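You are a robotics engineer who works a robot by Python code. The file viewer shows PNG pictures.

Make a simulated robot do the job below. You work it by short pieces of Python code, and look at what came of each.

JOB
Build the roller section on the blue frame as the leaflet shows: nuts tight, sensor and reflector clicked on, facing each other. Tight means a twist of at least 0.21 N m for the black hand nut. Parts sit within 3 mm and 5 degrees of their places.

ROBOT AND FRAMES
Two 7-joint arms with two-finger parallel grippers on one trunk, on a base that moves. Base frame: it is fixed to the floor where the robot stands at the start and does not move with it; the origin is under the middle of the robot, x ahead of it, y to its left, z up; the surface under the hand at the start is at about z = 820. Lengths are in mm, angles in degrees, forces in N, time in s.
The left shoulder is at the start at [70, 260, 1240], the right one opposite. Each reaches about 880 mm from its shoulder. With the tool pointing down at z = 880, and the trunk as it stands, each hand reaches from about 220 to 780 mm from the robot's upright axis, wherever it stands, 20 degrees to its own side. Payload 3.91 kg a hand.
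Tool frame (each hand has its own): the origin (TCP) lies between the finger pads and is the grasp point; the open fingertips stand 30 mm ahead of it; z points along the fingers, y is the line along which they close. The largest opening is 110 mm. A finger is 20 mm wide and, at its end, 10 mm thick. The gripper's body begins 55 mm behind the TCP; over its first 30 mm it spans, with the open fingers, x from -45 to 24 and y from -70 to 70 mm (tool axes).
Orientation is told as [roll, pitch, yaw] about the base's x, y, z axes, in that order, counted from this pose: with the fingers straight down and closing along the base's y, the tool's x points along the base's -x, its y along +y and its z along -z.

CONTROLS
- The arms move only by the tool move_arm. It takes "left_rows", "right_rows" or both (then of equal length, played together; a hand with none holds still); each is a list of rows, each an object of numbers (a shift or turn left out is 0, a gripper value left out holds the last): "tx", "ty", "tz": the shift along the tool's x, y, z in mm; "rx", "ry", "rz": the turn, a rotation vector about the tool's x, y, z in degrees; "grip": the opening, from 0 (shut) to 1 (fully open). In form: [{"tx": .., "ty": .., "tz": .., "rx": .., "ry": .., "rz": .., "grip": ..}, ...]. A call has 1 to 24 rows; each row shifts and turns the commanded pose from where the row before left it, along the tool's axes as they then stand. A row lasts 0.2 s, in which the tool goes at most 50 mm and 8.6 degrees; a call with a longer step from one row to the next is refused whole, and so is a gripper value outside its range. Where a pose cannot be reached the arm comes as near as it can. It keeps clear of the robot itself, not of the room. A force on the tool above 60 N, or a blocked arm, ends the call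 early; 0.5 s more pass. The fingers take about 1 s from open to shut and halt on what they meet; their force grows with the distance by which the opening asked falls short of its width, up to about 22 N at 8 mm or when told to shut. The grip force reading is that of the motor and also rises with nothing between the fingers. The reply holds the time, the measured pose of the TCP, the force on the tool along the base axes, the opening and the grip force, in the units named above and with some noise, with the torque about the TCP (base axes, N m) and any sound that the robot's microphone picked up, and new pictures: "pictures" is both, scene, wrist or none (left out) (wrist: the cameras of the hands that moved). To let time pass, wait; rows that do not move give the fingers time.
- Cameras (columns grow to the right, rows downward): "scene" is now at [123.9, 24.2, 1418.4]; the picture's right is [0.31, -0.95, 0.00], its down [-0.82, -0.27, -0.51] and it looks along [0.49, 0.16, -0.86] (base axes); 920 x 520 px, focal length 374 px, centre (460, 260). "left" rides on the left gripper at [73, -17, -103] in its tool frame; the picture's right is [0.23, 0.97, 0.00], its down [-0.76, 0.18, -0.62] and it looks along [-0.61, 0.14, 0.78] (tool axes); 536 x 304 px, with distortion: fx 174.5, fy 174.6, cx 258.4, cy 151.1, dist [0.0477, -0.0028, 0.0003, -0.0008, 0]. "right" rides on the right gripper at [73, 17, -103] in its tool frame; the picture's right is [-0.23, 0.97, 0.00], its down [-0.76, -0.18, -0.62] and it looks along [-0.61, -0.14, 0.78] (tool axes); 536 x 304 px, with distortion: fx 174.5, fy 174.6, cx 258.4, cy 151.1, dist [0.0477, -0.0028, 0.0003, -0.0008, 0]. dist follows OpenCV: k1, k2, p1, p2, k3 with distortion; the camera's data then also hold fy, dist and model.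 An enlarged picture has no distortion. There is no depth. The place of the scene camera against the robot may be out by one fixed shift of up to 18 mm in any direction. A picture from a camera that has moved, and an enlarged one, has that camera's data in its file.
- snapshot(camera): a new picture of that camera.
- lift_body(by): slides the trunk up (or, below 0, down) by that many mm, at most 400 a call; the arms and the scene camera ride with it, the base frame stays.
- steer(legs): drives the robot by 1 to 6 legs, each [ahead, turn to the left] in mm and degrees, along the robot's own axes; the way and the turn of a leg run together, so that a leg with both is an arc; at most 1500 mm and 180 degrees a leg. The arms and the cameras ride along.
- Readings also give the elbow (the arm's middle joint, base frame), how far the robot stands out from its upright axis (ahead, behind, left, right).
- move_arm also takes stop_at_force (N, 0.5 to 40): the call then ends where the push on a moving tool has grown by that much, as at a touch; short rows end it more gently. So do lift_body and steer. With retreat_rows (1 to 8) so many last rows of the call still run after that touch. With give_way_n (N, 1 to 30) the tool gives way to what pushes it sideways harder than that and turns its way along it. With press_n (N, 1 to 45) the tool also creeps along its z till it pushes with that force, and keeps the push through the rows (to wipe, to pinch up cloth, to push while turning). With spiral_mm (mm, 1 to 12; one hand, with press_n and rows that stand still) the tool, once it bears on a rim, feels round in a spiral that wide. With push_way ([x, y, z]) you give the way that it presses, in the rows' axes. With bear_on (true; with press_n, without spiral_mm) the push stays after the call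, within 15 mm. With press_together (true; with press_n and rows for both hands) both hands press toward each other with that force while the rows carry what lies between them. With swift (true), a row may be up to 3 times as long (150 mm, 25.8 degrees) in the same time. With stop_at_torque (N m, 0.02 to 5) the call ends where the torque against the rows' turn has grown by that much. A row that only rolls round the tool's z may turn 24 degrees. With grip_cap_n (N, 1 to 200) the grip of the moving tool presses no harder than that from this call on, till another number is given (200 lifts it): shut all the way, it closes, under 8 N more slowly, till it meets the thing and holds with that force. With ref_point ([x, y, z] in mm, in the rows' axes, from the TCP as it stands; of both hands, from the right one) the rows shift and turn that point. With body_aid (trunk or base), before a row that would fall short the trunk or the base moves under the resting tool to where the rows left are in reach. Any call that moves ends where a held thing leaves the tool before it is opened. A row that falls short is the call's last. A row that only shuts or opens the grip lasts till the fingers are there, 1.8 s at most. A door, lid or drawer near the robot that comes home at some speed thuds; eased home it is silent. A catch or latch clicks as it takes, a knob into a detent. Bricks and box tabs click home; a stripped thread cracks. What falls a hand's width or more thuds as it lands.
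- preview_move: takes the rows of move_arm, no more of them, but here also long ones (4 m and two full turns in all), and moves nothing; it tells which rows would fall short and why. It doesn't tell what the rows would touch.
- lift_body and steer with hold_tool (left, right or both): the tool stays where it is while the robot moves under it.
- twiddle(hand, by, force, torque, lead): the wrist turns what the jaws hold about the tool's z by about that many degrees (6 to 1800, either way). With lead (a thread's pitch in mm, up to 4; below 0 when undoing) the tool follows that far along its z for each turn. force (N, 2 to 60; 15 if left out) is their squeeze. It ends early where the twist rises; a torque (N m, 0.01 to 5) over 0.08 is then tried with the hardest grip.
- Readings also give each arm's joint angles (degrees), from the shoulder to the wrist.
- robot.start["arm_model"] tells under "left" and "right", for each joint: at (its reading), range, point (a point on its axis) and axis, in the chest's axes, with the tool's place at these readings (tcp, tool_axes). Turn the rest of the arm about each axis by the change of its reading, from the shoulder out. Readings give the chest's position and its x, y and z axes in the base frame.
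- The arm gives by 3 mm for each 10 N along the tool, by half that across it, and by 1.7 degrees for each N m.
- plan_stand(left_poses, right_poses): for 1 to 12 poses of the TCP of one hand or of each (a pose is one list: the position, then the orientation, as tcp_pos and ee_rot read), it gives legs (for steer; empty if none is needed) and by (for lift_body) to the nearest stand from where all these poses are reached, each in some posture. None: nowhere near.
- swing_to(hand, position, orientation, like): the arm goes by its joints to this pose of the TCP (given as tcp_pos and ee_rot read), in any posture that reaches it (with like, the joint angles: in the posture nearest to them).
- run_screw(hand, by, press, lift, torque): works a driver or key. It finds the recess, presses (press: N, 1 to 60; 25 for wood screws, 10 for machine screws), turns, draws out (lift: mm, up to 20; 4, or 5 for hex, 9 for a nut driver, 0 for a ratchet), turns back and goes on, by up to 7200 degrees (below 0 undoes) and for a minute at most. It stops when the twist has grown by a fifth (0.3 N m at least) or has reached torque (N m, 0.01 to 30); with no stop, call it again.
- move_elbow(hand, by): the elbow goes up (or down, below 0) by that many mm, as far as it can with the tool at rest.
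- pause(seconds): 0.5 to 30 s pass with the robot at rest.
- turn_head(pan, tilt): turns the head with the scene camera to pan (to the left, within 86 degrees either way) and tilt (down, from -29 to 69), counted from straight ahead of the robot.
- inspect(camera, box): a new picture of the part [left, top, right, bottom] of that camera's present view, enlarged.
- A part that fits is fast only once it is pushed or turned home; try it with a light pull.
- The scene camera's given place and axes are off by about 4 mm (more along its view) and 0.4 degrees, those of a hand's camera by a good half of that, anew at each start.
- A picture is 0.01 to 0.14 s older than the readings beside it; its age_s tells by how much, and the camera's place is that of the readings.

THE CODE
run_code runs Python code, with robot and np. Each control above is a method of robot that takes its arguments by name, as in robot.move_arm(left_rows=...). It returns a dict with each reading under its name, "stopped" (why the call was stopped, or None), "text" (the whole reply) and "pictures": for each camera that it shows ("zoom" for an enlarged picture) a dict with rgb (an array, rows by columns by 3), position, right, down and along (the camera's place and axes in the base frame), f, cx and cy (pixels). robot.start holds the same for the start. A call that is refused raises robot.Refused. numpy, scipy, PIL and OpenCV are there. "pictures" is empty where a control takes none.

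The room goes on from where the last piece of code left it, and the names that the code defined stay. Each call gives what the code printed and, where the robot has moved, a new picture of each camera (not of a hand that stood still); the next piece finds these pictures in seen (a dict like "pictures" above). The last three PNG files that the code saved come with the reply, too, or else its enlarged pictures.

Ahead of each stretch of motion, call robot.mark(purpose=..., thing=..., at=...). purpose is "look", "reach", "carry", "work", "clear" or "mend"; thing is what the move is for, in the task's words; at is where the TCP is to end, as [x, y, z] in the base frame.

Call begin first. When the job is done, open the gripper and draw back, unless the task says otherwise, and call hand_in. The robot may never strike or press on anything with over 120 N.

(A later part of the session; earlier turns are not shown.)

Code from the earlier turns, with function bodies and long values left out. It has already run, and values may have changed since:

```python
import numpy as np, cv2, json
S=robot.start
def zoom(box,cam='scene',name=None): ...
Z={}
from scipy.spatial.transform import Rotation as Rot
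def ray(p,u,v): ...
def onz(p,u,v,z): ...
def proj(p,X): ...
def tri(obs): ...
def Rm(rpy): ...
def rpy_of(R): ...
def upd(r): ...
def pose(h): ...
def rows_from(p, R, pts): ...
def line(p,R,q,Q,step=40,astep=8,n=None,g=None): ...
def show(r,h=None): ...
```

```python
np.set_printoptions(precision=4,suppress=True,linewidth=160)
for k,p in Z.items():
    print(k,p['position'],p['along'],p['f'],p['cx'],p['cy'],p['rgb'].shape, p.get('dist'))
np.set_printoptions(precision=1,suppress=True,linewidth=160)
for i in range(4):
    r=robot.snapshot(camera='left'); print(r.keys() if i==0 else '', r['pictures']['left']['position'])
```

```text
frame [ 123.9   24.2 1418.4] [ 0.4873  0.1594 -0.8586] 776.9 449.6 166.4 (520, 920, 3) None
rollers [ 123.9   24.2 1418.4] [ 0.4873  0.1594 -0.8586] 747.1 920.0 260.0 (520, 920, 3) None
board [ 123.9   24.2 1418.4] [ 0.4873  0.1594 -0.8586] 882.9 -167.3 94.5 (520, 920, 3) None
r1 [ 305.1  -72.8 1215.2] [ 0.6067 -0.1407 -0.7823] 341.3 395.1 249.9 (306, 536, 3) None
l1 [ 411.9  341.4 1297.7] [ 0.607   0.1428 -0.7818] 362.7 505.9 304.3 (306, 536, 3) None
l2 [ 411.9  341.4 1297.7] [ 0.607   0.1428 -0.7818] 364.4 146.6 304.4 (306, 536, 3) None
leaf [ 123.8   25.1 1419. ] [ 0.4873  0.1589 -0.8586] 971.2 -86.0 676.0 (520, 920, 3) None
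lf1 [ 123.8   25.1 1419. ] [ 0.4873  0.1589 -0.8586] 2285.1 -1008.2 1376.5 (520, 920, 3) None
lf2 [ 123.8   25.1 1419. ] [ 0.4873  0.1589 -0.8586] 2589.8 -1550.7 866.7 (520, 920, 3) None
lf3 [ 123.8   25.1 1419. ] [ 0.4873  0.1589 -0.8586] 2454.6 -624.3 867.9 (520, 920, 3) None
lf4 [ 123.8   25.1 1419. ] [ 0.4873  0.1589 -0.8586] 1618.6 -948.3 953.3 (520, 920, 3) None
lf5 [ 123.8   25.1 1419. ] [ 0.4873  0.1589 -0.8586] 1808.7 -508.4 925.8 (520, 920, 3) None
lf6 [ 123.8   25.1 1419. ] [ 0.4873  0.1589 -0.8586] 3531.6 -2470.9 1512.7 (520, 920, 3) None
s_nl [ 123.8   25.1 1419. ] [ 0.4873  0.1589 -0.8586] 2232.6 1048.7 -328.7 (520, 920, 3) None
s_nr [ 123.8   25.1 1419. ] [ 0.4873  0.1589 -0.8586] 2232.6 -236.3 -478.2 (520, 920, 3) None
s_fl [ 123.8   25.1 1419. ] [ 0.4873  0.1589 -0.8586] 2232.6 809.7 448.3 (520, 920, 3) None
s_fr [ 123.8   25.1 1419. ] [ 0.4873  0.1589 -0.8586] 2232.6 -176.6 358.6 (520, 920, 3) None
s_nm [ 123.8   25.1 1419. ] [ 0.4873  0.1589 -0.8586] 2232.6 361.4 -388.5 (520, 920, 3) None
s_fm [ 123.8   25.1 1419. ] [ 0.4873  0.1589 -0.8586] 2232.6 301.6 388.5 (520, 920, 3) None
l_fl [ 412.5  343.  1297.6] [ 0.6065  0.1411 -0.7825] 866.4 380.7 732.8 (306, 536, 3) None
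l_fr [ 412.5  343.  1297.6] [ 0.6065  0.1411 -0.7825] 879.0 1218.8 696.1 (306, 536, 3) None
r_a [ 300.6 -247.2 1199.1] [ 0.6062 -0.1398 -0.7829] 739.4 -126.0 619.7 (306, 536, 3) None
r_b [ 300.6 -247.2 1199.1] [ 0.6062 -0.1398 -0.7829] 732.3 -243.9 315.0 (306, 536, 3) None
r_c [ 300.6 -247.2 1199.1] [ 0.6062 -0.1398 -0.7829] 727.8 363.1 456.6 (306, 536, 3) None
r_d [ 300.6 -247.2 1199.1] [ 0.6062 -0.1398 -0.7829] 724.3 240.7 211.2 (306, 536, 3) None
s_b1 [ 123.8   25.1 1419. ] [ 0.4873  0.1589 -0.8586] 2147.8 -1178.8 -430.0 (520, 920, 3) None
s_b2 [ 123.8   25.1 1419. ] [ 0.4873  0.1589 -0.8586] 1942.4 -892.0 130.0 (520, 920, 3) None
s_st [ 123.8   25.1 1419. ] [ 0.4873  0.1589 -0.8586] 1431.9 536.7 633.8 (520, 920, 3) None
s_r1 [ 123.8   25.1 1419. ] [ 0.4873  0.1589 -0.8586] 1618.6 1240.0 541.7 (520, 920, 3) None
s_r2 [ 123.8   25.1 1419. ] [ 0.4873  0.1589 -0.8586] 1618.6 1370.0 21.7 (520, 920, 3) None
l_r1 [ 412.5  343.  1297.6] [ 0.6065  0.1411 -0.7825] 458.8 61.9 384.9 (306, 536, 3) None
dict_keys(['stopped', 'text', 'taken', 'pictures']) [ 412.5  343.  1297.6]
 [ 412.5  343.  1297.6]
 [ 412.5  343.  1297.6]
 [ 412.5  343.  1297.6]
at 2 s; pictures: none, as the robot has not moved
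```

```python
from scipy.optimize import least_squares
from scipy.sparse import lil_matrix
CAMOF={}
def camof(k):
    if k in CAMOF: return CAMOF[k]
    return 'scene' if Z[k]['rgb'].shape[1]==920 else ('left' if k[0]=='l' else 'right')
OBS=[]
def add(k,d):
    for n,(u,v) in d.items():
        OBS[:]=[o for o in OBS if not(o[0]==k and o[1]==n)]
        OBS.append((k,n,float(u),float(v)))
add('s_nl',dict(bolt_nl=(276.5,99),st_nl=(211,202),c_nol=(50,355),c_nil=(94,220),b_nol=(125,405)))
add('s_nr',dict(bolt_nr=(586.5,119),st_nr=(350,207),peg_n=(687,340),c_nor=(781,435),c_nir=(764,286),b_nor=(703,468)))
add('s_fl',dict(bolt_fl=(170,430),st_fl=(257,58),c_fol=(143,136),c_fil=(116,222)))
add('s_fr',dict(bolt_fr=(607,475),st_fr=(385,64),peg_f=(651,205),c_for=(714,182),c_fir=(724,275),g1r=(876.5,89)))
add('s_fm',dict(g1l=(433,26)))
add('l_fl',dict(st_fl=(209,195),c_fol=(366,236),c_fil=(367,143)))
add('l_fr',dict(st_fr=(174,125),peg_f=(95,118),c_for=(94,163),c_fir=(32,67)))
add('r_a',dict(bolt_nr=(187,116)))
add('r_b',dict(bolt_fr=(117,109),st_fr=(441,244)))
add('r1',dict(bolt_nr=(353,61),bolt_fr=(411,177),peg_f=(430,237),g1r=(393,283),nutA=(224.5,116),nutB=(199,171),sp1=(165,130),sp2=(127,172)))
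add('s_b1',dict(nutA=(218,252),nutB=(466,139),sp1=(503,319),sp2=(801,289),pg1=(119,314),pg2=(64,32),pg3=(348,60),pg4=(635,89),pg5=(732,380)))
add('s_b2',dict(nutC=(529,438),nutD=(555,177),sp3=(328,323),sp4=(426,175),pg6=(189,321),pg7=(429,344),bd_fl=(44,53),bd_fr=(659,106)))
add('r_c',dict(nutA=(338,97),nutB=(244,235),sp1=(213,131),sp2=(96,234),pg1=(369,34),pg2=(433,189),pg3=(300,252),pg5=(93,183)))
add('r_d',dict(nutC=(185,92),nutD=(211,231),sp3=(315,97),sp4=(283,202),pg6=(361,69),pg7=(239,119),pg4=(58,62),bd_fl=(459,182),bd_fr=(170,284),g1r=(482,259)))
add('s_st',dict(y2l=(123.5,55),y2r=(613,96),g2l=(128.5,120.5),g2r=(639.5,158.5),y1l=(207.5,242.5),y1r=(761.5,307.5),g1l=(620.5,401.5)))
add('l1',dict(g1r=(65,149.5),g1l=(304,155),y1r=(264,207),y1l=(493,222.5)))
add('l2',dict(y1l=(134,222),g2l=(181,281.5)))
add('s_r1',dict(r7=(683,122),r6=(641,227),r5=(596,343),r4=(546,470)))
add('s_r2',dict(r3=(620,90),r2=(559,247),r1=(490,423)))
add('l_r1',dict(r7=(126,261),r6=(135,194.5),r5=(143,114),r4=(155,15)))
EQZ=[['bolt_nl','bolt_nr','bolt_fl','bolt_fr'],['st_nl','st_nr','st_fl','st_fr'],['peg_n','peg_f'],['c_nol','c_nil','c_nor','c_nir','c_fol','c_fil','c_for','c_fir'],['b_nol','b_nor'],
 ['nutA','nutB','nutC','nutD'],['sp1','sp2','sp3','sp4'],['pg%d'%i for i in range(1,8)],['bd_fl','bd_fr'],['g1l','g1r','g2l','g2r'],['y1l','y1r','y2l','y2r'],['r%d'%i for i in range(1,8)]]
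VERT=[('c_nol','b_nol'),('c_nor','b_nor')]
def posekey(k): return (camof(k),)+tuple(np.round(Z[k]['position'],2))
def corrected(p,cam,cal,pn=None):
    A=np.stack([p['right'],p['down'],p['along']],1).astype(float)
    U,_,Vt=np.linalg.svd(A);A=U@Vt
    c=cal[cam]
    pos=np.array(p['position'],float)+A@c[:3]
    A2=A@Rot.from_rotvec(np.radians(c[3:6])).as_matrix()
    if cam=='scene': pos=pos+cal['shift']
    if pn is not None:
        dR=Rot.from_rotvec(np.radians(pn[3:6])).as_matrix()
        pos=pos+pn[:3]; A2=dR@A2
    q=dict(p); q.update(position=pos,right=A2[:,0],down=A2[:,1],along=A2[:,2]); return q
PTS={}; CAL=dict(scene=np.zeros(6),left=np.zeros(6),right=np.zeros(6),shift=np.zeros(3)); PN={}
PRIOR={}
def BA(verbose=True):
    names=sorted({o[1] for o in OBS}); pks=sorted({posekey(o[0]) for o in OBS})
    for n in names:
        if n not in PTS:
            ob=[(Z[o[0]],o[2],o[3]) for o in OBS if o[1]==n]
            PTS[n]=onz(*ob[0],850)
    ni={n:i for i,n in enumerate(names)}; pi={k:i for i,k in enumerate(pks)}
    x0=np.concatenate([CAL['scene'],CAL['left'],CAL['right'],CAL['shift']]+[PN.get(k,np.zeros(6)) for k in pks]+[PTS[n] for n in names])
    byk={}
    for o in OBS: byk.setdefault(o[0],[]).append(o)
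    def unpack(x):
        cal=dict(scene=x[:6],left=x[6:12],right=x[12:18],shift=x[18:21])
        pn=x[21:21+6*len(pks)].reshape(-1,6); X=x[21+6*len(pks):].reshape(-1,3); return cal,pn,X
    def res(x,rep=False):
        cal,pn,X=unpack(x); out=[]
        for k,os_ in byk.items():
            q=corrected(Z[k],camof(k),cal,pn[pi[posekey(k)]])
            e=proj(q,X[[ni[o[1]] for o in os_]])-np.array([[o[2]-0.0,o[3]-0.0] for o in os_])
            if rep:
                for o,ee in zip(os_,e):
                    if np.abs(ee).max()>2: print('  res',k,o[1],ee)
            out.append(e.ravel()/1.0)
        out+= [cal['scene'][:3]/np.array([2.5,2.5,4]),cal['scene'][3:]/0.3,cal['shift']/8]
        for c in('left','right'): out+=[cal[c][:3]/np.array([1.5,1.5,2.2]),cal[c][3:]/0.2]
        for k,i in pi.items():
            s=(0.3,0.02) if k[0]=='scene' else (0.6,0.06)
            out+=[pn[i,:3]/s[0],pn[i,3:]/s[1]]
        for g in EQZ:
            g=[n for n in g if n in ni]
            if len(g)>1:
                z=X[[ni[n] for n in g],2]; out.append((z-z.mean())/0.15)
        for a,b in VERT:
            if a in ni and b in ni: out.append((X[ni[a],:2]-X[ni[b],:2])/0.1)
        for n,(v,s) in PRIOR.items():
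            if n in ni: out.append((X[ni[n]]-np.array(v))/np.array(s))
        out.append((X[:,2]-850)/500)
        return np.concatenate(out)
    s=least_squares(res,x0,loss='soft_l1',f_scale=2.0,x_scale='jac',max_nfev=30)
    cal,pn,X=unpack(s.x)
    for c in cal: CAL[c]=cal[c].copy()
    for k,i in pi.items(): PN[k]=pn[i].copy()
    for n,i in ni.items(): PTS[n]=X[i].copy()
    C=np.linalg.pinv(s.jac.T@s.jac); sd=np.sqrt(np.diag(C))[21+6*len(pks):].reshape(-1,3)
    res(s.x,True)
    print('cost',round(s.cost,1),'n',len(OBS)); print({c:np.round(v,2).tolist() for c,v in CAL.items()})
    if verbose:
        for n in names:
            if verbose is True or any(n.startswith(v) for v in verbose): print(n,PTS[n],sd[ni[n]])
import time; t0=time.time(); BA(); print(time.time()-t0)
```

```text
res s_nl c_nol [26.9 22.4]
  res s_nl b_nol [-4.6  0.6]
  res s_nr c_nor [-35.   12.8]
  res s_nr b_nor [-3.1 -0.9]
  res s_fl st_fl [ 1.4 23.1]
  res s_fl c_fil [0.4 2.2]
  res s_fr st_fr [ 0.5 56.8]
  res l_fl st_fl [79.9 89.3]
  res l_fr st_fr [139.9  58.2]
  res r_a bolt_nr [2.  0.4]
  res r_b st_fr [-162.8   -3. ]
  res r1 bolt_nr [ 0.3 -2. ]
  res r1 peg_f [-3.8  2.7]
  res r1 sp1 [4.2 2. ]
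  res r1 sp2 [4.9 0.2]
  res r_c sp1 [-11.   10.6]
  res r_c sp2 [-6.3  6.1]
  res r_c pg5 [ 1.2 -2.3]
  res r_d sp3 [-15.6   3.8]
  res r_d sp4 [-13.1   1.1]
  res r_d bd_fl [ 3.  -0.2]
  res r_d g1r [ 2.7 -0.1]
  res l1 g1r [-13.1  -5.5]
  res l1 g1l [-2.2 -0.7]
  res s_r1 r6 [-0.9 -2.2]
  res s_r1 r5 [-0.9 -2.9]
  res s_r1 r4 [-0.9 -5.5]
  res l_r1 r7 [-3.9 -5.8]
  res l_r1 r6 [-4.7 -7.9]
  res l_r1 r5 [ -3.4 -11.4]
  res l_r1 r4 [ -3.3 -15. ]
cost 1790.5 n 99
{'scene': [0.4, 0.06, 0.84, 0.02, -0.01, -0.02], 'left': [8.23, 3.72, -0.71, -0.2, -0.3, -0.32], 'right': [-1.33, 0.78, -16.99, 0.19, -0.14, -0.03], 'shift': [0.24, -0.34, -0.73]}
b_nol [176.5 294.3 822.6] [ 3.3  9.6 19.4]
b_nor [ 275.5 -170.6  822.6] [ 5.3  6.8 19.4]
bd_fl [ 582.1 -172.6  845.4] [4.  2.4 4.6]
bd_fr [ 625.8 -376.2  845.4] [4.3 3.1 4.6]
bolt_fl [395.3 314.3 846.2] [3.2 3.7 4.2]
bolt_fr [482.4 -97.3 846.2] [3.3 2.2 4.2]
bolt_nl [258.  285.  846.2] [3.  3.5 4.2]
bolt_nr [ 345.1 -126.6  846.1] [3.  2.2 4.2]
c_fil [455.3 361.1 852.6] [4.9 6.4 8.2]
c_fir [ 558.5 -119.5  852.4] [6.3 3.  8.2]
c_fol [489.3 368.7 852.6] [5.3 6.5 8.2]
c_for [ 592.3 -112.8  852.4] [6.8 3.  8.2]
c_nil [212.8 311.1 852.5] [2.8 5.7 8.2]
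c_nir [ 314.7 -171.4  852.5] [3.2 3.6 8.2]
c_nol [176.6 294.4 852.6] [3.3 9.6 8.2]
c_nor [ 275.6 -170.7  852.6] [5.3 6.8 8.2]
g1l [596.2 133.  844.8] [3.8 2.8 4.4]
g1r [ 652.3 -160.2  844.7] [4.1 2.5 4.4]
g2l [710.9 470.4 844.8] [4.8 5.1 4.4]
g2r [774.1 174.  844.8] [5.  3.3 4.4]
nutA [ 362.7 -276.   853.2] [3.  2.3 4.2]
nutB [ 414.1 -338.6  853.2] [3.2 2.5 4.2]
nutC [ 476.9 -323.1  853.1] [3.3 2.5 4.2]
nutD [ 578.4 -335.4  853.2] [3.8 2.6 4.2]
peg_f [569.9 -93.7 861.1] [6.4 2.8 8. ]
peg_n [ 293.4 -152.1  861.1] [3.  3.3 8. ]
pg1 [ 341.5 -255.7  846.7] [3.  2.3 4.2]
pg2 [ 414.8 -239.9  846.7] [3.1 2.3 4.2]
pg3 [ 430.8 -313.7  846.7] [3.2 2.5 4.2]
pg4 [ 446.4 -387.3  846.7] [3.3 2.8 4.2]
pg5 [ 372.9 -403.2  846.7] [3.1 2.8 4.2]
pg6 [ 489.3 -224.4  846.7] [3.3 2.3 4.2]
pg7 [ 505.  -298.   846.7] [3.4 2.4 4.2]
r1 [191.8 378.  845.4] [3.  7.2 9.5]
r2 [258.6 392.2 845.4] [3.2 7.4 9.5]
r3 [325.2 406.6 845.4] [3.8 7.7 9.5]
r4 [393.9 422.1 845.3] [5.  7.9 9.5]
r5 [459.3 435.5 845.3] [5.7 8.1 9.5]
r6 [525.8 449.8 845.3] [6.7 8.4 9.5]
r7 [592.1 463.4 845.3] [7.8 8.6 9.5]
sp1 [ 365.5 -341.8  857.1] [3.5 3.6 5.8]
sp2 [ 397.3 -414.3  857. ] [3.7 4.2 5.8]
sp3 [ 495.3 -261.3  857.1] [4.2 3.1 5.8]
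sp4 [ 562.4 -292.   857. ] [4.7 3.3 5.8]
st_fl [514.5 337.8 863.3] [60.  47.8 84.1]
st_fr [574.6 -11.1 863.4] [53.1  8.6 84.1]
st_nl [224.5 280.  863.2] [15.4 39.  84.1]
st_nr [298.7 -69.8 863.2] [26.5 14.5 84.1]
y1l [628.  379.3 851. ] [4.2 4.4 4.5]
y1r [676.2  78.7 851. ] [4.3 2.7 4.5]
y2l [757.1 495.5 851. ] [5.3 5.5 4.5]
y2r [814.1 202.3 851. ] [5.4 3.5 4.5]
5.826785564422607
at 2 s; pictures: none, as the robot has not moved
```

```python
import inspect as _i
def reinit(names=None):
    ns=names or sorted({o[1] for o in OBS})
    for n in ns:
        ob=[(corrected(Z[o[0]],camof(o[0]),CAL),o[2],o[3]) for o in OBS if o[1]==n]
        if len({tuple(np.round(o[0]['position']/30)) for o in ob})>1: PTS[n]=tri(ob)[0]
        else: PTS[n]=None
    for n in ns:
        if PTS[n] is None:
            z=840
            for g in EQZ:
                if n in g:
                    zz=[PTS[m][2] for m in g if PTS.get(m) is not None]
                    if zz: z=np.mean(zz)
            ob=[(corrected(Z[o[0]],camof(o[0]),CAL),o[2],o[3]) for o in OBS if o[1]==n]
            PTS[n]=onz(*ob[0],z)
for c in CAL: CAL[c]=CAL[c]*0
PN.clear(); reinit()
_ls=least_squares
def least_squares(f,x0,**k):
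    # damped Gauss-Newton with Huber-like weights
    x=x0.copy()
    for it in range(8):
        r=f(x); J=np.empty((len(r),len(x)))
        for j in range(len(x)):
            d=np.zeros(len(x)); d[j]=1e-3; J[:,j]=(f(x+d)-r)/1e-3
        w=np.ones(len(r)) if it<1 else 1/np.sqrt(np.sqrt(1+(r/2.5)**2))
        dx=-np.linalg.solve((J*w[:,None]).T@(J*w[:,None])+1e-9*np.eye(len(x)),(J*w[:,None]).T@(r*w)); x+=dx
        if it>=2 and np.abs(dx).max()<0.03: break
    class O: pass
    o=O(); o.x=x; o.jac=J*w[:,None]; o.cost=0.5*np.sum((f(x)*w)**2); return o
t0=time.time(); BA(); print(time.time()-t0)
```

```text
res l1 g1r [-2.9 -1. ]
  res l1 g1l [4.2 3.4]
cost 31.0 n 99
{'scene': [0.35, -0.09, 3.31, -0.01, -0.04, -0.11], 'left': [-0.36, 0.89, 0.08, -0.09, 0.1, -0.12], 'right': [-0.01, -0.96, -1.2, 0.1, -0.04, 0.16], 'shift': [8.66, -1.13, -12.09]}
b_nol [185.3 288.2 819.9] [1.7 1.7 2.7]
b_nor [ 282.6 -167.9  820. ] [1.6 1.8 2.7]
bd_fl [ 594.4 -173.2  828.8] [2.3 1.8 2.7]
bd_fr [ 638.8 -377.9  828.8] [2.6 2.6 2.7]
bolt_fl [404.6 314.5 832.2] [1.8 1.7 2.4]
bolt_fr [492.5 -97.1 832.2] [1.9 1.6 2.4]
bolt_nl [267.2 285.  832.2] [1.7 1.7 2.4]
bolt_nr [ 355.  -126.6  832.2] [1.7 1.6 2.4]
c_fil [447.  343.7 869.4] [1.8 1.7 2.4]
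c_fir [ 544.5 -111.8  869.4] [2.  1.6 2.4]
c_fol [479.2 350.9 869.4] [1.9 1.8 2.4]
c_for [ 576.6 -105.4  869.4] [2.1 1.6 2.4]
c_nil [217.2 295.3 869.4] [1.7 1.7 2.4]
c_nir [ 314.4 -161.1  869.4] [1.6 1.8 2.4]
c_nol [185.4 288.2 869.4] [1.7 1.7 2.4]
c_nor [ 282.6 -167.9  869.4] [1.6 1.8 2.4]
g1l [607.2 133.4 828.8] [2.2 1.4 2.7]
g1r [ 664.5 -160.6  828.7] [2.5 1.9 2.7]
g2l [722.1 472.8 828.7] [2.9 2.5 2.7]
g2r [786.3 175.3 828.7] [3.  1.8 2.7]
nutA [ 371.6 -274.6  842.9] [1.7 1.9 2.4]
nutB [ 422.6 -336.7  842.9] [1.9 2.2 2.4]
nutC [ 485.  -321.3  842.9] [2.  2.1 2.4]
nutD [ 586.  -333.3  842.9] [2.3 2.2 2.4]
peg_f [555.  -86.9 878.8] [2.  1.6 2.4]
peg_n [ 293.8 -142.5  878.8] [1.6 1.7 2.4]
pg1 [ 351.4 -255.6  833.3] [1.7 1.9 2.4]
pg2 [ 424.7 -239.8  833.3] [1.8 1.8 2.4]
pg3 [ 440.8 -313.6  833.3] [1.9 2.1 2.4]
pg4 [ 456.4 -387.1  833.3] [2.  2.4 2.4]
pg5 [ 383.  -403.1  833.3] [1.9 2.4 2.4]
pg6 [ 499.2 -224.2  833.4] [1.9 1.8 2.4]
pg7 [ 514.9 -297.8  833.3] [2.  2.1 2.4]
r1 [199.4 369.9 844.4] [1.8 2.  2.7]
r2 [264.6 383.8 844.4] [1.8 2.1 2.7]
r3 [329.7 398.  844.4] [1.8 2.1 2.7]
r4 [394.7 411.4 844.4] [1.8 2.1 2.7]
r5 [459.5 425.1 844.4] [2.  2.1 2.7]
r6 [524.7 439.5 844.4] [2.2 2.2 2.7]
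r7 [589.6 452.8 844.4] [2.4 2.3 2.7]
sp1 [ 367.8 -329.5  863.3] [1.8 2.1 2.4]
sp2 [ 398.4 -399.4  863.3] [1.9 2.4 2.4]
sp3 [ 492.9 -251.7  863.3] [1.9 1.9 2.4]
sp4 [ 557.5 -281.2  863.3] [2.1 2.  2.4]
st_fl [469.3 292.3 937.3] [1.7 1.5 2.1]
st_fr [531.5  -1.6 937.3] [1.8 1.4 2.1]
st_nl [217.9 239.3 937.3] [1.6 1.5 2.1]
st_nr [280.9 -55.1 937.3] [1.5 1.5 2.1]
y1l [631.2 375.9 844.4] [2.6 2.1 2.9]
y1r [679.   78.3 844.4] [2.7 1.5 2.9]
y2l [757.9 490.  844.4] [3.3 2.8 2.9]
y2r [814.8 200.7 844.4] [3.5 1.8 2.9]
1.9271821975708008
at 2 s; pictures: none, as the robot has not moved
```

```python
def C(k): return corrected(Z[k],camof(k),CAL,PN.get(posekey(k)))
def frame_axes():
    global FO,FU,FV,FYAW
    u=(PTS['c_nor']-PTS['c_nol'])+(PTS['c_for']-PTS['c_fol'])+(PTS['c_nir']-PTS['c_nil'])+(PTS['c_fir']-PTS['c_fil']); u[2]=0; FU=u/np.linalg.norm(u)
    FV=np.array([-FU[1],FU[0],0]); FO=np.mean([PTS[n] for n in('st_nl','st_nr','st_fl','st_fr')],0); FO[2]=0
    FYAW=np.degrees(np.arctan2(FV[1],FV[0]))
frame_axes(); print(FO,FU,FV,FYAW)
def toF(X): X=np.array(X)-FO; return np.array([X@FU,X@FV,X[2]])
def frF(u,v,z): return FO+u*FU+v*FV+np.array([0,0,z])
def onplane(p,u,v,n,X0):
    o,d=ray(p,u,v); return o+d*((np.array(X0)-o)@n)/(d@n)
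for n in sorted(PTS): print(n,toF(PTS[n]),end=' | ')
print()
zt=PTS['b_nol'][2]
a=toF(onz(C('s_fl'),270,359,zt)); b=toF(onz(C('s_fl'),919,418,zt)); c=toF(onz(C('s_fr'),523,384,zt)); print(a,b,c)
vin=np.mean([a[1],b[1],c[1]])
for k,l in dict(s_fl=[(229,284),(255,286),(411,299),(441,302),(596,315),(626,318),(783,331),(814,334),(272,264),(396,274),(411,287),(441,289)],s_fm=[(88,257),(118,259),(275,273),(305,276),(463,291),(494,294),(654,308),(686,310),(846,325),(878,328)],s_fr=[(176,278),(207,281),(367,295),(399,298)]).items():
    for uv in l: print(k,uv,toF(onplane(C(k),*uv,FV,frF(0,vin,0))))
ztop=PTS['c_nol'][2]
for k,l in dict(s_nl=[(121,172),(243,185),(299,192),(463,209),(520,216),(685,233),(294,213),(457,229),(301,288)],s_nm=[(57,181),(221,198),(283,205),(448,223),(512,230),(678,248),(741,255)],s_nr=[(148,166),(313,183),(381,191),(286,280),(679,344)],s_fl=[(304,209),(267,253),(400,264),(265,266)],s_fr=[(336,210),(644,222)]).items():
    for uv in l: print(k,uv,toF(onz(C(k),*uv,ztop)))
```

```text
[374.9 118.7   0. ] [ 0.2 -1.   0. ] [1.  0.2 0. ] 12.04605238249073
b_nol [-205.3 -150.   819.9] | b_nor [ 261.1 -150.1  820. ] | bd_fl [331.3 153.8 828.8] | bd_fr [540.8 154.4 828.8] | bolt_fl [-185.3   69.9  832.2] | bolt_fr [235.6  69.9 832.2] | bolt_nl [-185.   -70.6  832.2] | bolt_nr [235.8 -70.6 832.2] | c_fil [-204.9  117.4  869.4] | c_fir [260.8 117.8 869.4] | c_fol [-205.3  150.5  869.4] | c_for [261.2 150.5 869.4] | c_nil [-205.6 -117.4  869.4] | c_nir [ 261.  -117.6  869.4] | c_nol [-205.3 -150.   869.4] | c_nor [ 261.1 -150.1  869.4] | g1l [ 34.1 230.2 828.8] | g1r [333.7 224.9 828.7] | g2l [-273.8  413.4  828.7] | g2r [ 30.5 414.1 828.7] | nutA [384.  -85.3 842.9] | nutB [455.4 -48.4 842.9] | nutC [453.3  15.8 842.9] | nutD [486.1 112.1 842.9] | peg_f [238.6 133.2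 878.8] | peg_n [ 238.5 -133.8  878.8] | pg1 [ 361.2 -101.1  833.3] | pg2 [361.  -26.1 833.3] | pg3 [436.5 -25.8 833.3] | pg4 [511.7 -25.8 833.3] | pg5 [ 512.  -101.   833.3] | pg6 [361.3  50.  833.4] | pg7 [436.6  50.  833.3] | r1 [-282.2 -119.3  844.4] | r2 [-282.3  -52.5  844.4] | r3 [-282.6   14.1  844.4] | r4 [-282.1   80.4  844.4] | r5 [-282.   146.7  844.4] | r6 [-282.4  213.4  844.4] | r7 [-281.9  279.7  844.4] | sp1 [ 436.9 -100.5  863.3] | sp2 [511.6 -85.1 863.3] | sp3 [386.9  38.1 863.3] | sp4 [429.2  95.1 863.3] | st_fl [-150.1  128.6  937.3] | st_fr [150.4 128.1 937.3] | st_nl [-150.6 -128.4  937.3] | st_nr [ 150.3 -128.2  937.3] | y1l [-198.   304.3  844.4] | y1r [103.  289.  844.4] | y2l [-283.2  452.   844.4] | y2r [ 11.6 447.3 844.4] | 
[-165.7  105.6  819.9] [ 37.4 106.  819.9] [216.7 105.7 819.9]
s_fl (229, 284) [-169.8  105.8  859.7]
s_fl (255, 286) [-161.9  105.8  859.9]
s_fl (411, 299) [-114.8  105.8  860.5]
s_fl (441, 302) [-105.8  105.8  860.4]
s_fl (596, 315) [-59.5 105.8 861. ]
s_fl (626, 318) [-50.6 105.8 860.8]
s_fl (783, 331) [ -4.2 105.8 861.5]
s_fl (814, 334) [  4.9 105.8 861.4]
s_fl (272, 264) [-154.2  105.8  872.3]
s_fl (396, 274) [-117.3  105.8  872.9]
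s_fl (411, 287) [-113.8  105.8  866.9]
s_fl (441, 289) [-104.8  105.8  867.2]
s_fm (88, 257) [-59.6 105.8 860. ]
s_fm (118, 259) [-50.6 105.8 860.4]
s_fm (275, 273) [ -4.2 105.8 860.6]
s_fm (305, 276) [  4.6 105.8 860.4]
s_fm (463, 291) [ 50.9 105.8 860.1]
s_fm (494, 294) [ 60.  105.8 860. ]
s_fm (654, 308) [106.4 105.8 860.3]
s_fm (686, 310) [115.6 105.8 860.8]
s_fm (846, 325) [161.6 105.8 860.5]
s_fm (878, 328) [170.8 105.8 860.5]
s_fr (176, 278) [106.5 105.8 860.4]
s_fr (207, 281) [115.4 105.8 860.3]
s_fr (367, 295) [161.4 105.8 860.5]
s_fr (399, 298) [170.6 105.8 860.5]
s_nl (121, 172) [-202.9 -105.   869.4]
s_nl (243, 185) [-172.2 -105.   869.4]
s_nl (299, 192) [-158.  -105.2  869.4]
s_nl (463, 209) [-117.1 -105.   869.4]
s_nl (520, 216) [-102.9 -105.2  869.4]
s_nl (685, 233) [ -62.2 -105.   869.4]
s_nl (294, 213) [-157.8 -110.4  869.4]
s_nl (457, 229) [-117.4 -110.   869.4]
s_nl (301, 288) [-151.  -128.1  869.4]
s_nm (57, 181) [ -47.6 -105.3  869.4]
s_nm (221, 198) [  -7.5 -105.1  869.4]
s_nm (283, 205) [   7.5 -105.2  869.4]
s_nm (448, 223) [  47.4 -105.2  869.4]
s_nm (512, 230) [  62.8 -105.2  869.4]
s_nm (678, 248) [ 102.4 -105.2  869.4]
s_nm (741, 255) [ 117.4 -105.3  869.4]
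s_nr (148, 166) [ 118.5 -105.3  869.4]
s_nr (313, 183) [ 157.5 -105.1  869.4]
s_nr (381, 191) [ 173.5 -105.2  869.4]
s_nr (286, 280) [ 150.9 -128.2  869.4]
s_nr (679, 344) [ 240.1 -132.8  869.4]
s_fl (304, 209) [-150.4  128.4  869.4]
s_fl (267, 253) [-157.6  111.4  869.4]
s_fl (400, 264) [-117.9  111.8  869.4]
s_fl (265, 266) [-157.1  106.8  869.4]
s_fr (336, 210) [151.  128.4 869.4]
s_fr (644, 222) [239.6 133.8 869.4]
at 2 s; pictures: none, as the robot has not moved
```

```python
def distline(p,u,v,X0,dirv):
    o,d=ray(p,u,v); n=np.cross(d,dirv); n/=np.linalg.norm(n); 
    A=np.stack([d,-dirv,n],1); t=np.linalg.solve(A,np.array(X0)-o)
    return abs(t[2]),toF(np.array(X0)+dirv*t[1])
for k,n,l in [('s_r2','r1',[(300,337),(100,316),(300,470),(150,454),(448,420),(490,423)]),('s_r2','r2',[(300,162),(300,281),(100,141),(520,244)]),('s_r2','r3',[(300,8),(300,114),(584,88),(47,45)]),('s_r1','r7',[(400,53),(655,120),(213,82)]),('s_r1','r6',[(149,186),(611,225)]),
  ('l_r1','r6',[(135,194.5),(147,195),(381,199),(260,171),(260,221)]),('l_r1','r5',[(143,114),(158,115),(416,119),(280,86),(280,144)]),('l_r1','r4',[(155,15),(173,16),(461,20)]),('l_r1','r7',[(126,261),(138,262),(351,266)])]:
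    for uv in l:
        print(k,n,uv,distline(C(k),*uv,PTS[n],FU))
Z['s_r3']=zoom([100,240,260,365])
Z['l_r2']=zoom([340,0,430,120],'left')
```

```text
s_r2 r1 (300, 337) (np.float64(22.041451206239625), array([-358.1, -119.3,  844.4]))
s_r2 r1 (100, 316) (np.float64(21.81282342187964), array([-432.9, -119.3,  844.4]))
s_r2 r1 (300, 470) (np.float64(22.515704583462753), array([-344.1, -119.3,  844.4]))
s_r2 r1 (150, 454) (np.float64(22.82649431224852), array([-398.8, -119.3,  844.4]))
s_r2 r1 (448, 420) (np.float64(0.5486951145802603), array([-297.4, -119.3,  844.4]))
s_r2 r1 (490, 423) (np.float64(9.228645782238236e-09), array([-282.2, -119.3,  844.4]))
s_r2 r2 (300, 162) (np.float64(21.388925144928695), array([-387.2,  -52.5,  844.4]))
s_r2 r2 (300, 281) (np.float64(22.16579300364654), array([-376.9,  -52.5,  844.4]))
s_r2 r2 (100, 141) (np.float64(21.600272577455865), array([-466.5,  -52.5,  844.4]))
s_r2 r2 (520, 244) (np.float64(0.3867941713022479), array([-297.2,  -52.5,  844.4]))
s_r2 r3 (300, 8) (np.float64(19.911575176687176), array([-416.4,   14.1,  844.4]))
s_r2 r3 (300, 114) (np.float64(21.771148662341464), array([-409.6,   14.1,  844.4]))
s_r2 r3 (584, 88) (np.float64(0.6029153935001793), array([-297.1,   14.1,  844.4]))
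s_r2 r3 (47, 45) (np.float64(4.548136566208961), array([-518.6,   14.1,  844.4]))
s_r1 r7 (400, 53) (np.float64(21.34850055316047), array([-420.4,  279.7,  844.4]))
s_r1 r7 (655, 120) (np.float64(0.14683084966353005), array([-295.7,  279.7,  844.4]))
s_r1 r7 (213, 82) (np.float64(0.8725025489669213), array([-515.2,  279.7,  844.4]))
s_r1 r6 (149, 186) (np.float64(0.32636806933747536), array([-516.3,  213.4,  844.4]))
s_r1 r6 (611, 225) (np.float64(0.24157806348103836), array([-296.4,  213.4,  844.4]))
l_r1 r6 (135, 194.5) (np.float64(0.032399840467694355), array([-282.6,  213.4,  844.4]))
l_r1 r6 (147, 195) (np.float64(0.1534717390845641), array([-294.1,  213.4,  844.4]))
l_r1 r6 (381, 199) (np.float64(1.2682011404054105), array([-518.2,  213.4,  844.4]))
l_r1 r6 (260, 171) (np.float64(22.83009365768406), array([-397.3,  213.4,  844.4]))
l_r1 r6 (260, 221) (np.float64(20.994370288670083), array([-405.7,  213.4,  844.4]))
l_r1 r5 (143, 114) (np.float64(0.1654113072687744), array([-281.4,  146.7,  844.4]))
l_r1 r5 (158, 115) (np.float64(0.6121740835846553), array([-294.4,  146.7,  844.4]))
l_r1 r5 (416, 119) (np.float64(1.4672100006654254), array([-517.8,  146.7,  844.4]))
l_r1 r5 (280, 86) (np.float64(22.54792375301575), array([-393.4,  146.7,  844.4]))
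l_r1 r5 (280, 144) (np.float64(20.21790204940562), array([-404.9,  146.7,  844.4]))
l_r1 r4 (155, 15) (np.float64(0.20921138814702098), array([-281.8,   80.4,  844.4]))
l_r1 r4 (173, 16) (np.float64(0.4917717703582526), array([-295.7,   80.4,  844.4]))
l_r1 r4 (461, 20) (np.float64(2.1681562987913323), array([-518.7,   80.4,  844.4]))
l_r1 r7 (126, 261) (np.float64(0.15582752494005403), array([-281.4,  279.7,  844.4]))
l_r1 r7 (138, 262) (np.float64(0.8943527513172078), array([-293.9,  279.7,  844.4]))
l_r1 r7 (351, 266) (np.float64(0.19941614619114675), array([-517.5,  279.7,  844.4]))
at 2 s; pictures: 042_zoom.png, 043_zoom.png
```

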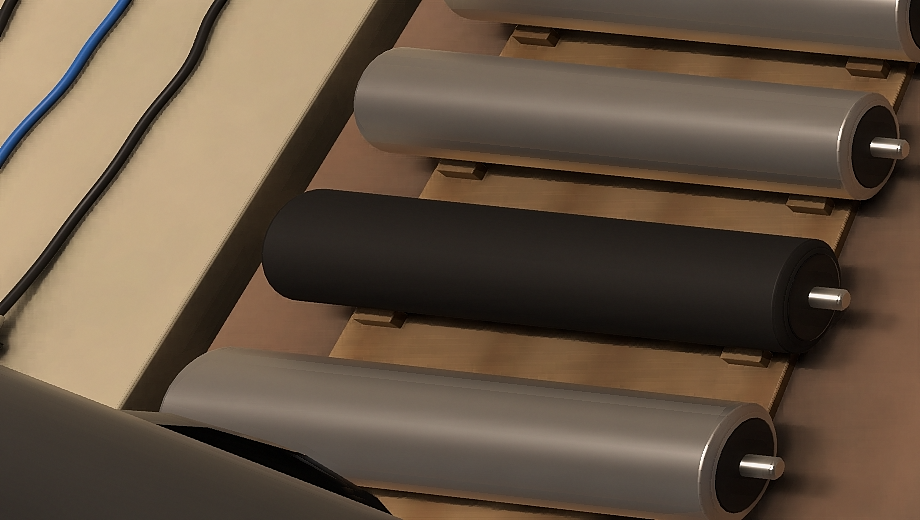

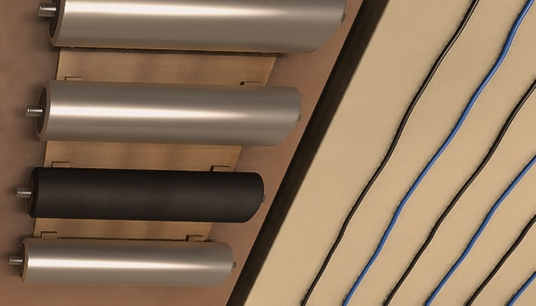

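```python
Z['s_g2l']=zoom([320,92,440,170])
Z['s_g2r']=zoom([440,100,570,200])
Z['l_g2']=zoom([150,100,310,180],'left')
```

```text
at 2 s; pictures: 044_zoom.png, 045_zoom.png, 046_zoom.png
```

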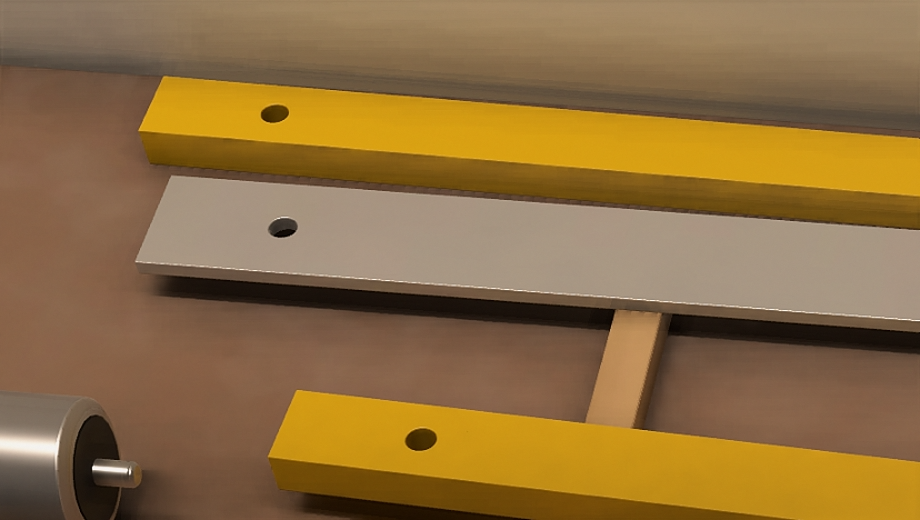

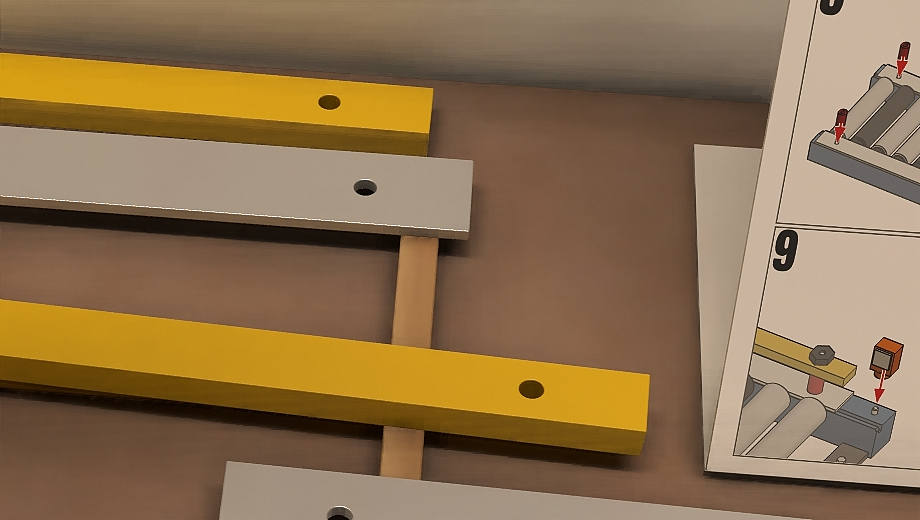

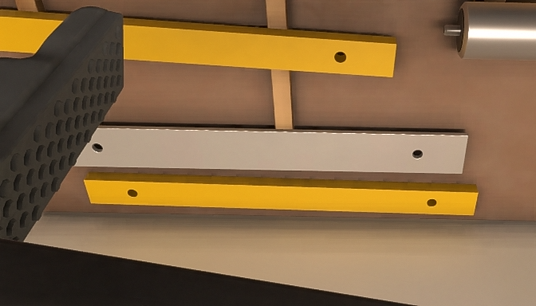

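```python
Z['s_g1l']=zoom([445,160,575,235])
Z['s_g1r']=zoom([560,180,690,255])
Z['r_g']=zoom([380,90,536,200],'right')
```

```text
at 2 s; pictures: 047_zoom.png, 048_zoom.png, 049_zoom.png
```

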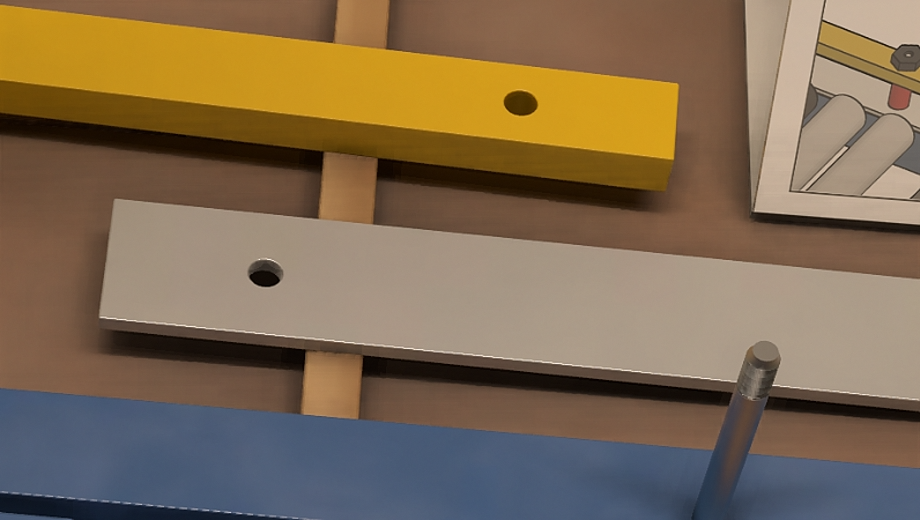

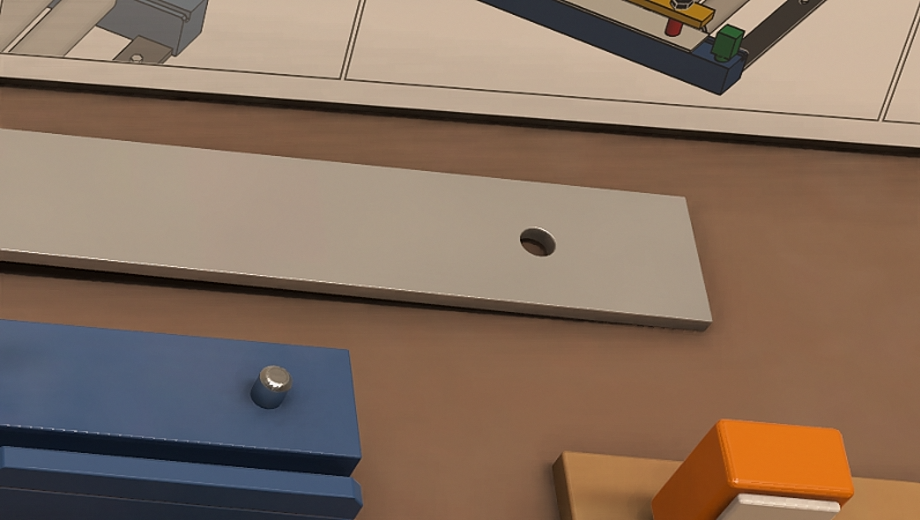

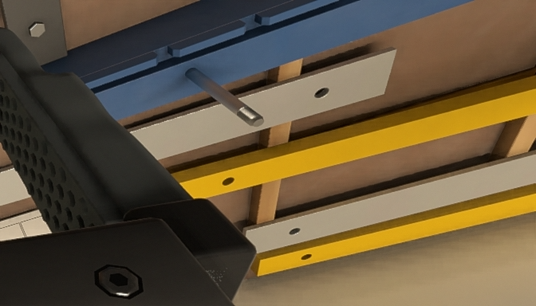

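```python
EQZ[:]=[g for g in EQZ if g[0] not in('g1l','y1l')]+[['g2l','g2r','g2_a','g2_b','g2_c','g2_d'],['y1l','y1r','y1_a','y1_b','y1_c','y1_d'],['y2l','y2r','y2_a','y2_b','y2_c','y2_d']]
add('s_g2l',dict(y2l=(274.5,113.5),g2l=(283,227.5),y1l=(421,439.5),y2_a=(138,130),y2_b=(164,76),g2_a=(135,262),g2_b=(171,176),y1_a=(268,457),y1_b=(297,390)))
add('s_g2r',dict(y2r=(329,102),g2r=(365,187.5),y1r=(531.5,389),y2_c=(433,88),y2_d=(431,134),g2_c=(473,160),g2_d=(470,232),y1_c=(649,375),y1_d=(646,432)))
add('l_g2',dict(y1l=(340,57),g2l=(417.5,153.5),g2r=(97.5,147),y2l=(431.5,202.5),y2r=(132.5,193),y1_b=(393,77),g2_a=(468,133),g2_b=(463,174),y2_b=(474,215),y2_c=(91,202)))
add('s_g1l',dict(g1l=(265.5,272.5),y1r=(520.5,103),g1_a=(99,317),g1_b=(114,199)))
add('s_g1r',dict(g1r=(537.5,242),g1_c=(685,197),g1_d=(712,321)))
add('r_g',dict(g1l=(321.5,92.5),y1r=(228,181),g2r=(294,231.5),y2r=(306,257),g1_a=(396,50),g1_b=(385,93)))
add('r_d',dict(g1_d=(409,252),g1_c=(420,296)))
reinit([n for n in {o[1] for o in OBS} if n not in PTS]); BA(False); frame_axes()
for n in sorted(PTS):
    if n[0] in 'gy': print(n,PTS[n],toF(PTS[n]))
for s in('g1','g2','y1','y2'):
    L,Rr=PTS[s+'l'],PTS[s+'r']; e=(Rr-L)/np.linalg.norm(Rr-L); w=np.cross([0,0,1],e)
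    print(s,np.linalg.norm(Rr-L),[(round((PTS[s+'_'+c]-L)@e,1),round((PTS[s+'_'+c]-L)@w,1)) for c in 'abcd'])
print('table back edge',toF(onz(C('s_g2l'),10,66,820)),toF(onz(C('s_g2r'),600,92,820)))
print('table front edge',toF(onz(C('frame'),100,463,820)),toF(onz(C('frame'),600,510,820)))
print('y2 bottom',toF(onz(C('s_g2l'),149,162,820)),'leaflet',toF(onz(C('s_g2r'),706,474,820)),toF(onz(C('s_g2r'),694,145,820)))
```

```text
res r_d g1_d [0.2 3.9]
cost 26.9 n 142
{'scene': [0.46, -0.01, 3.18, 0.1, -0.17, -0.11], 'left': [-0.49, 1.36, 0.17, 0.08, 0.05, -0.17], 'right': [-0.0, -1.45, -1.34, 0.02, -0.0, 0.16], 'shift': [8.06, -2.56, -12.1]}
g1_a [568.4 171.2 840.9] [-10.9 200.7 840.9]
g1_b [609.4 180.3 842.3] [-11.4 242.7 842.3]
g1_c [ 706.6 -203.6  815.5] [384.4 257.5 815.5]
g1_d [ 653.5 -209.   826.1] [378.6 204.5 826.1]
g1l [599.1 132.  839.7] [ 33.7 222.5 839.7]
g1r [ 665.2 -160.6  827.9] [333.7 226.1 827.9]
g2_a [682.2 506.4 838.5] [-315.   382.   838.5]
g2_b [725.3 515.9 838.5] [-315.3  426.2  838.5]
g2_c [807.  134.5 838.5] [ 74.8 426.3 838.5]
g2_d [763.8 124.6 838.5] [ 75.4 382.  838.5]
g2l [713.4 467.3 838.5] [-270.3  404.4  838.5]
g2r [776.1 173.6 838.5] [ 30.1 404.3 838.5]
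y1_a [607.4 416.9 847.3] [-243.2  290.2  847.3]
y1_b [636.9 421.7 847.3] [-241.7  320.   847.3]
y1_c [698.6  36.7 847.3] [147.7 299.9 847.3]
y1_d [669.2  31.7 847.3] [146.5 270.2 847.3]
y1l [629.2 375.  847.3] [-197.6  302.8  847.3]
y1r [677.   78.4 847.3] [102.4 287.5 847.3]
y2_a [746.2 540.8 835.6] [-335.2  451.9  835.6]
y2_b [775.5 546.3 835.6] [-334.5  481.6  835.6]
y2_c [850.2 163.6 835.6] [ 55.3 474.7 835.6]
y2_d [820.8 156.6 835.6] [ 56.  444.5 835.6]
y2l [769.3 499.5 835.6] [-290.   465.7  835.6]
y2r [827.1 204.7 835.6] [ 10.3 460.7 835.6]
g1 300.2621663267446 [(np.float64(-44.9), np.float64(-21.3)), (np.float64(-44.9), np.float64(20.7)), (np.float64(351.8), np.float64(30.8)), (np.float64(344.9), np.float64(-22.1))]
g2 300.37381169804434 [(np.float64(-44.8), np.float64(-22.4)), (np.float64(-45.1), np.float64(21.8)), (np.float64(345.0), np.float64(22.0)), (np.float64(345.7), np.float64(-22.3))]
y1 300.4553730949811 [(np.float64(-44.8), np.float64(-14.9)), (np.float64(-44.9), np.float64(15.0)), (np.float64(345.0), np.float64(14.7)), (np.float64(345.3), np.float64(-15.1))]
y2 300.4074809279372 [(np.float64(-45.0), np.float64(-14.6)), (np.float64(-44.7), np.float64(15.1)), (np.float64(345.1), np.float64(14.8)), (np.float64(346.4), np.float64(-15.4))]
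table back edge [-402.5  501.2  820. ] [131.1 500.3 820. ]
table front edge [-215.6 -180.   820. ] [ 139.1 -172.4  820. ]
y2 bottom [-336.8  454.7  820. ] leaflet [175.  276.4 820. ] [173.1 469.1 820. ]
at 2 s; pictures: none, as the robot has not moved
```

```python
from scipy.interpolate import CubicSpline
AM=S['arm_model']
def fk(h,q):
    m=AM[h]; R=np.eye(3); t=np.zeros(3); pts=[]
    for i in range(7):
        a=np.array(m['axis'][i],float); a/=np.linalg.norm(a); p=np.array(m['point'][i],float)
        pts.append(R@p+t)
        Ri=Rot.from_rotvec(a*np.radians(q[i]-m['at'][i])).as_matrix()
        t=R@(p-Ri@p)+t; R=R@Ri
    return R@np.array(m['tcp'])+t,R@np.array(m['tool_axes']).T,np.array(pts)
def yawR(y): return Rm([0,0,y])
def prev(h,wps,start=None):
    p,R=start or pose(h); pts=[]; pp,RR=p,R
    for q,Q in wps:
        pts+=line(pp,RR,q,Q,step=1e4,astep=100); pp,RR=np.array(q,float),Q
    return robot.preview_move(**{h+'_rows':rows_from(p,R,pts)})
SLOT=[-165.5,-110.3,-55.0,0.3,55.5,110.9,166.1]
def rollerC(n): f=toF(PTS[n]); return np.array([-398.0,f[1],f[2]])
for yp,ys in[(FYAW-90,FYAW),(FYAW-90,FYAW-180)]:
  for n,s in[('r6',4),('r6',1),('r2',1),('r2',4),('r1',0),('r7',6),('r7',0)]:
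    c=rollerC(n)
    w=[(frF(c[0],c[1],980),yawR(yp)),(frF(c[0],c[1],866),yawR(yp)),(frF(c[0],c[1],1000),yawR(yp)),(frF(SLOT[s],0,1000),yawR(ys)),(frF(SLOT[s],0,885),yawR(ys))]
    r=prev('left',w); print(round(yp),round(ys),n,s+1,r['text'])
print(r.keys())
```

```text
-78 12 r6 5 left hand would fall short: row 2, 4, 5 (row 2: joint 1 at its end (1 is at the shoulder); short by 6.0 mm and 0.0 degrees; another posture of the arm reaches the last pose; with body_aid the robot looks for a place from which the rows are in reach)
-78 12 r6 2 left hand would fall short: row 2, 4, 5 (row 2: joint 1 at its end (1 is at the shoulder); short by 6.0 mm and 0.0 degrees; another posture of the arm reaches the last pose; with body_aid the robot looks for a place from which the rows are in reach)
-78 12 r2 2 left hand would fall short: row 4, 5 (row 4: joint 2, 4 at its end (1 is at the shoulder); short by 259.0 mm and 79.0 degrees; another posture of the arm reaches the last pose; with body_aid the robot looks for a place from which the rows are in reach)
-78 12 r2 5 left hand would fall short: row 4, 5 (row 4: joint 4 at its end (1 is at the shoulder); short by 433.0 mm and 86.0 degrees; another posture of the arm reaches the last pose; with body_aid the robot looks for a place from which the rows are in reach)
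-78 12 r1 1 left hand would fall short: row 1, 2, 3, 4, 5 (row 1: joint 2, 4 at its end (1 is at the shoulder); short by 146.0 mm and 28.0 degrees; another posture of the arm reaches the last pose; with body_aid the robot looks for a place from which the rows are in reach)
-78 12 r7 7 left hand would fall short: row 2, 3, 4, 5 (row 2: joint 1, 2 at its end (1 is at the shoulder); short by 57.0 mm and 0.0 degrees; another posture of the arm reaches the last pose; with body_aid the robot looks for a place from which the rows are in reach)
-78 12 r7 1 left hand would fall short: row 2, 3, 4, 5 (row 2: joint 1, 2 at its end (1 is at the shoulder); short by 57.0 mm and 0.0 degrees; another posture of the arm reaches the last pose; with body_aid the robot looks for a place from which the rows are in reach)
-78 -168 r6 5 left hand would fall short: row 2, 4, 5 (row 2: joint 1 at its end (1 is at the shoulder); short by 6.0 mm and 0.0 degrees; another posture of the arm reaches the last pose; with body_aid the robot looks for a place from which the rows are in reach)
-78 -168 r6 2 left hand would fall short: row 2, 4, 5 (row 2: joint 1 at its end (1 is at the shoulder); short by 6.0 mm and 0.0 degrees; another posture of the arm reaches the last pose; with body_aid the robot looks for a place from which the rows are in reach)
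-78 -168 r2 2 left hand would fall short: row 4, 5 (row 4: joint 2, 4 at its end (1 is at the shoulder); short by 259.0 mm and 79.0 degrees; another posture of the arm reaches the last pose; with body_aid the robot looks for a place from which the rows are in reach)
-78 -168 r2 5 left hand would fall short: row 4, 5 (row 4: joint 4 at its end (1 is at the shoulder); short by 433.0 mm and 86.0 degrees; another posture of the arm reaches the last pose; with body_aid the robot looks for a place from which the rows are in reach)
-78 -168 r1 1 left hand would fall short: row 1, 2, 3, 4, 5 (row 1: joint 2, 4 at its end (1 is at the shoulder); short by 146.0 mm and 28.0 degrees; another posture of the arm reaches the last pose; with body_aid the robot looks for a place from which the rows are in reach)
-78 -168 r7 7 left hand would fall short: row 2, 3, 4, 5 (row 2: joint 1, 2 at its end (1 is at the shoulder); short by 57.0 mm and 0.0 degrees; another posture of the arm reaches the last pose; with body_aid the robot looks for a place from which the rows are in reach)
-78 -168 r7 1 left hand would fall short: row 2, 3, 4, 5 (row 2: joint 1, 2 at its end (1 is at the shoulder); short by 57.0 mm and 0.0 degrees; another posture of the arm reaches the last pose; with body_aid the robot looks for a place from which the rows are in reach)
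dict_keys(['stopped', 'text', 'left hand would fall short', 'pictures'])
at 2 s; pictures: scene
```

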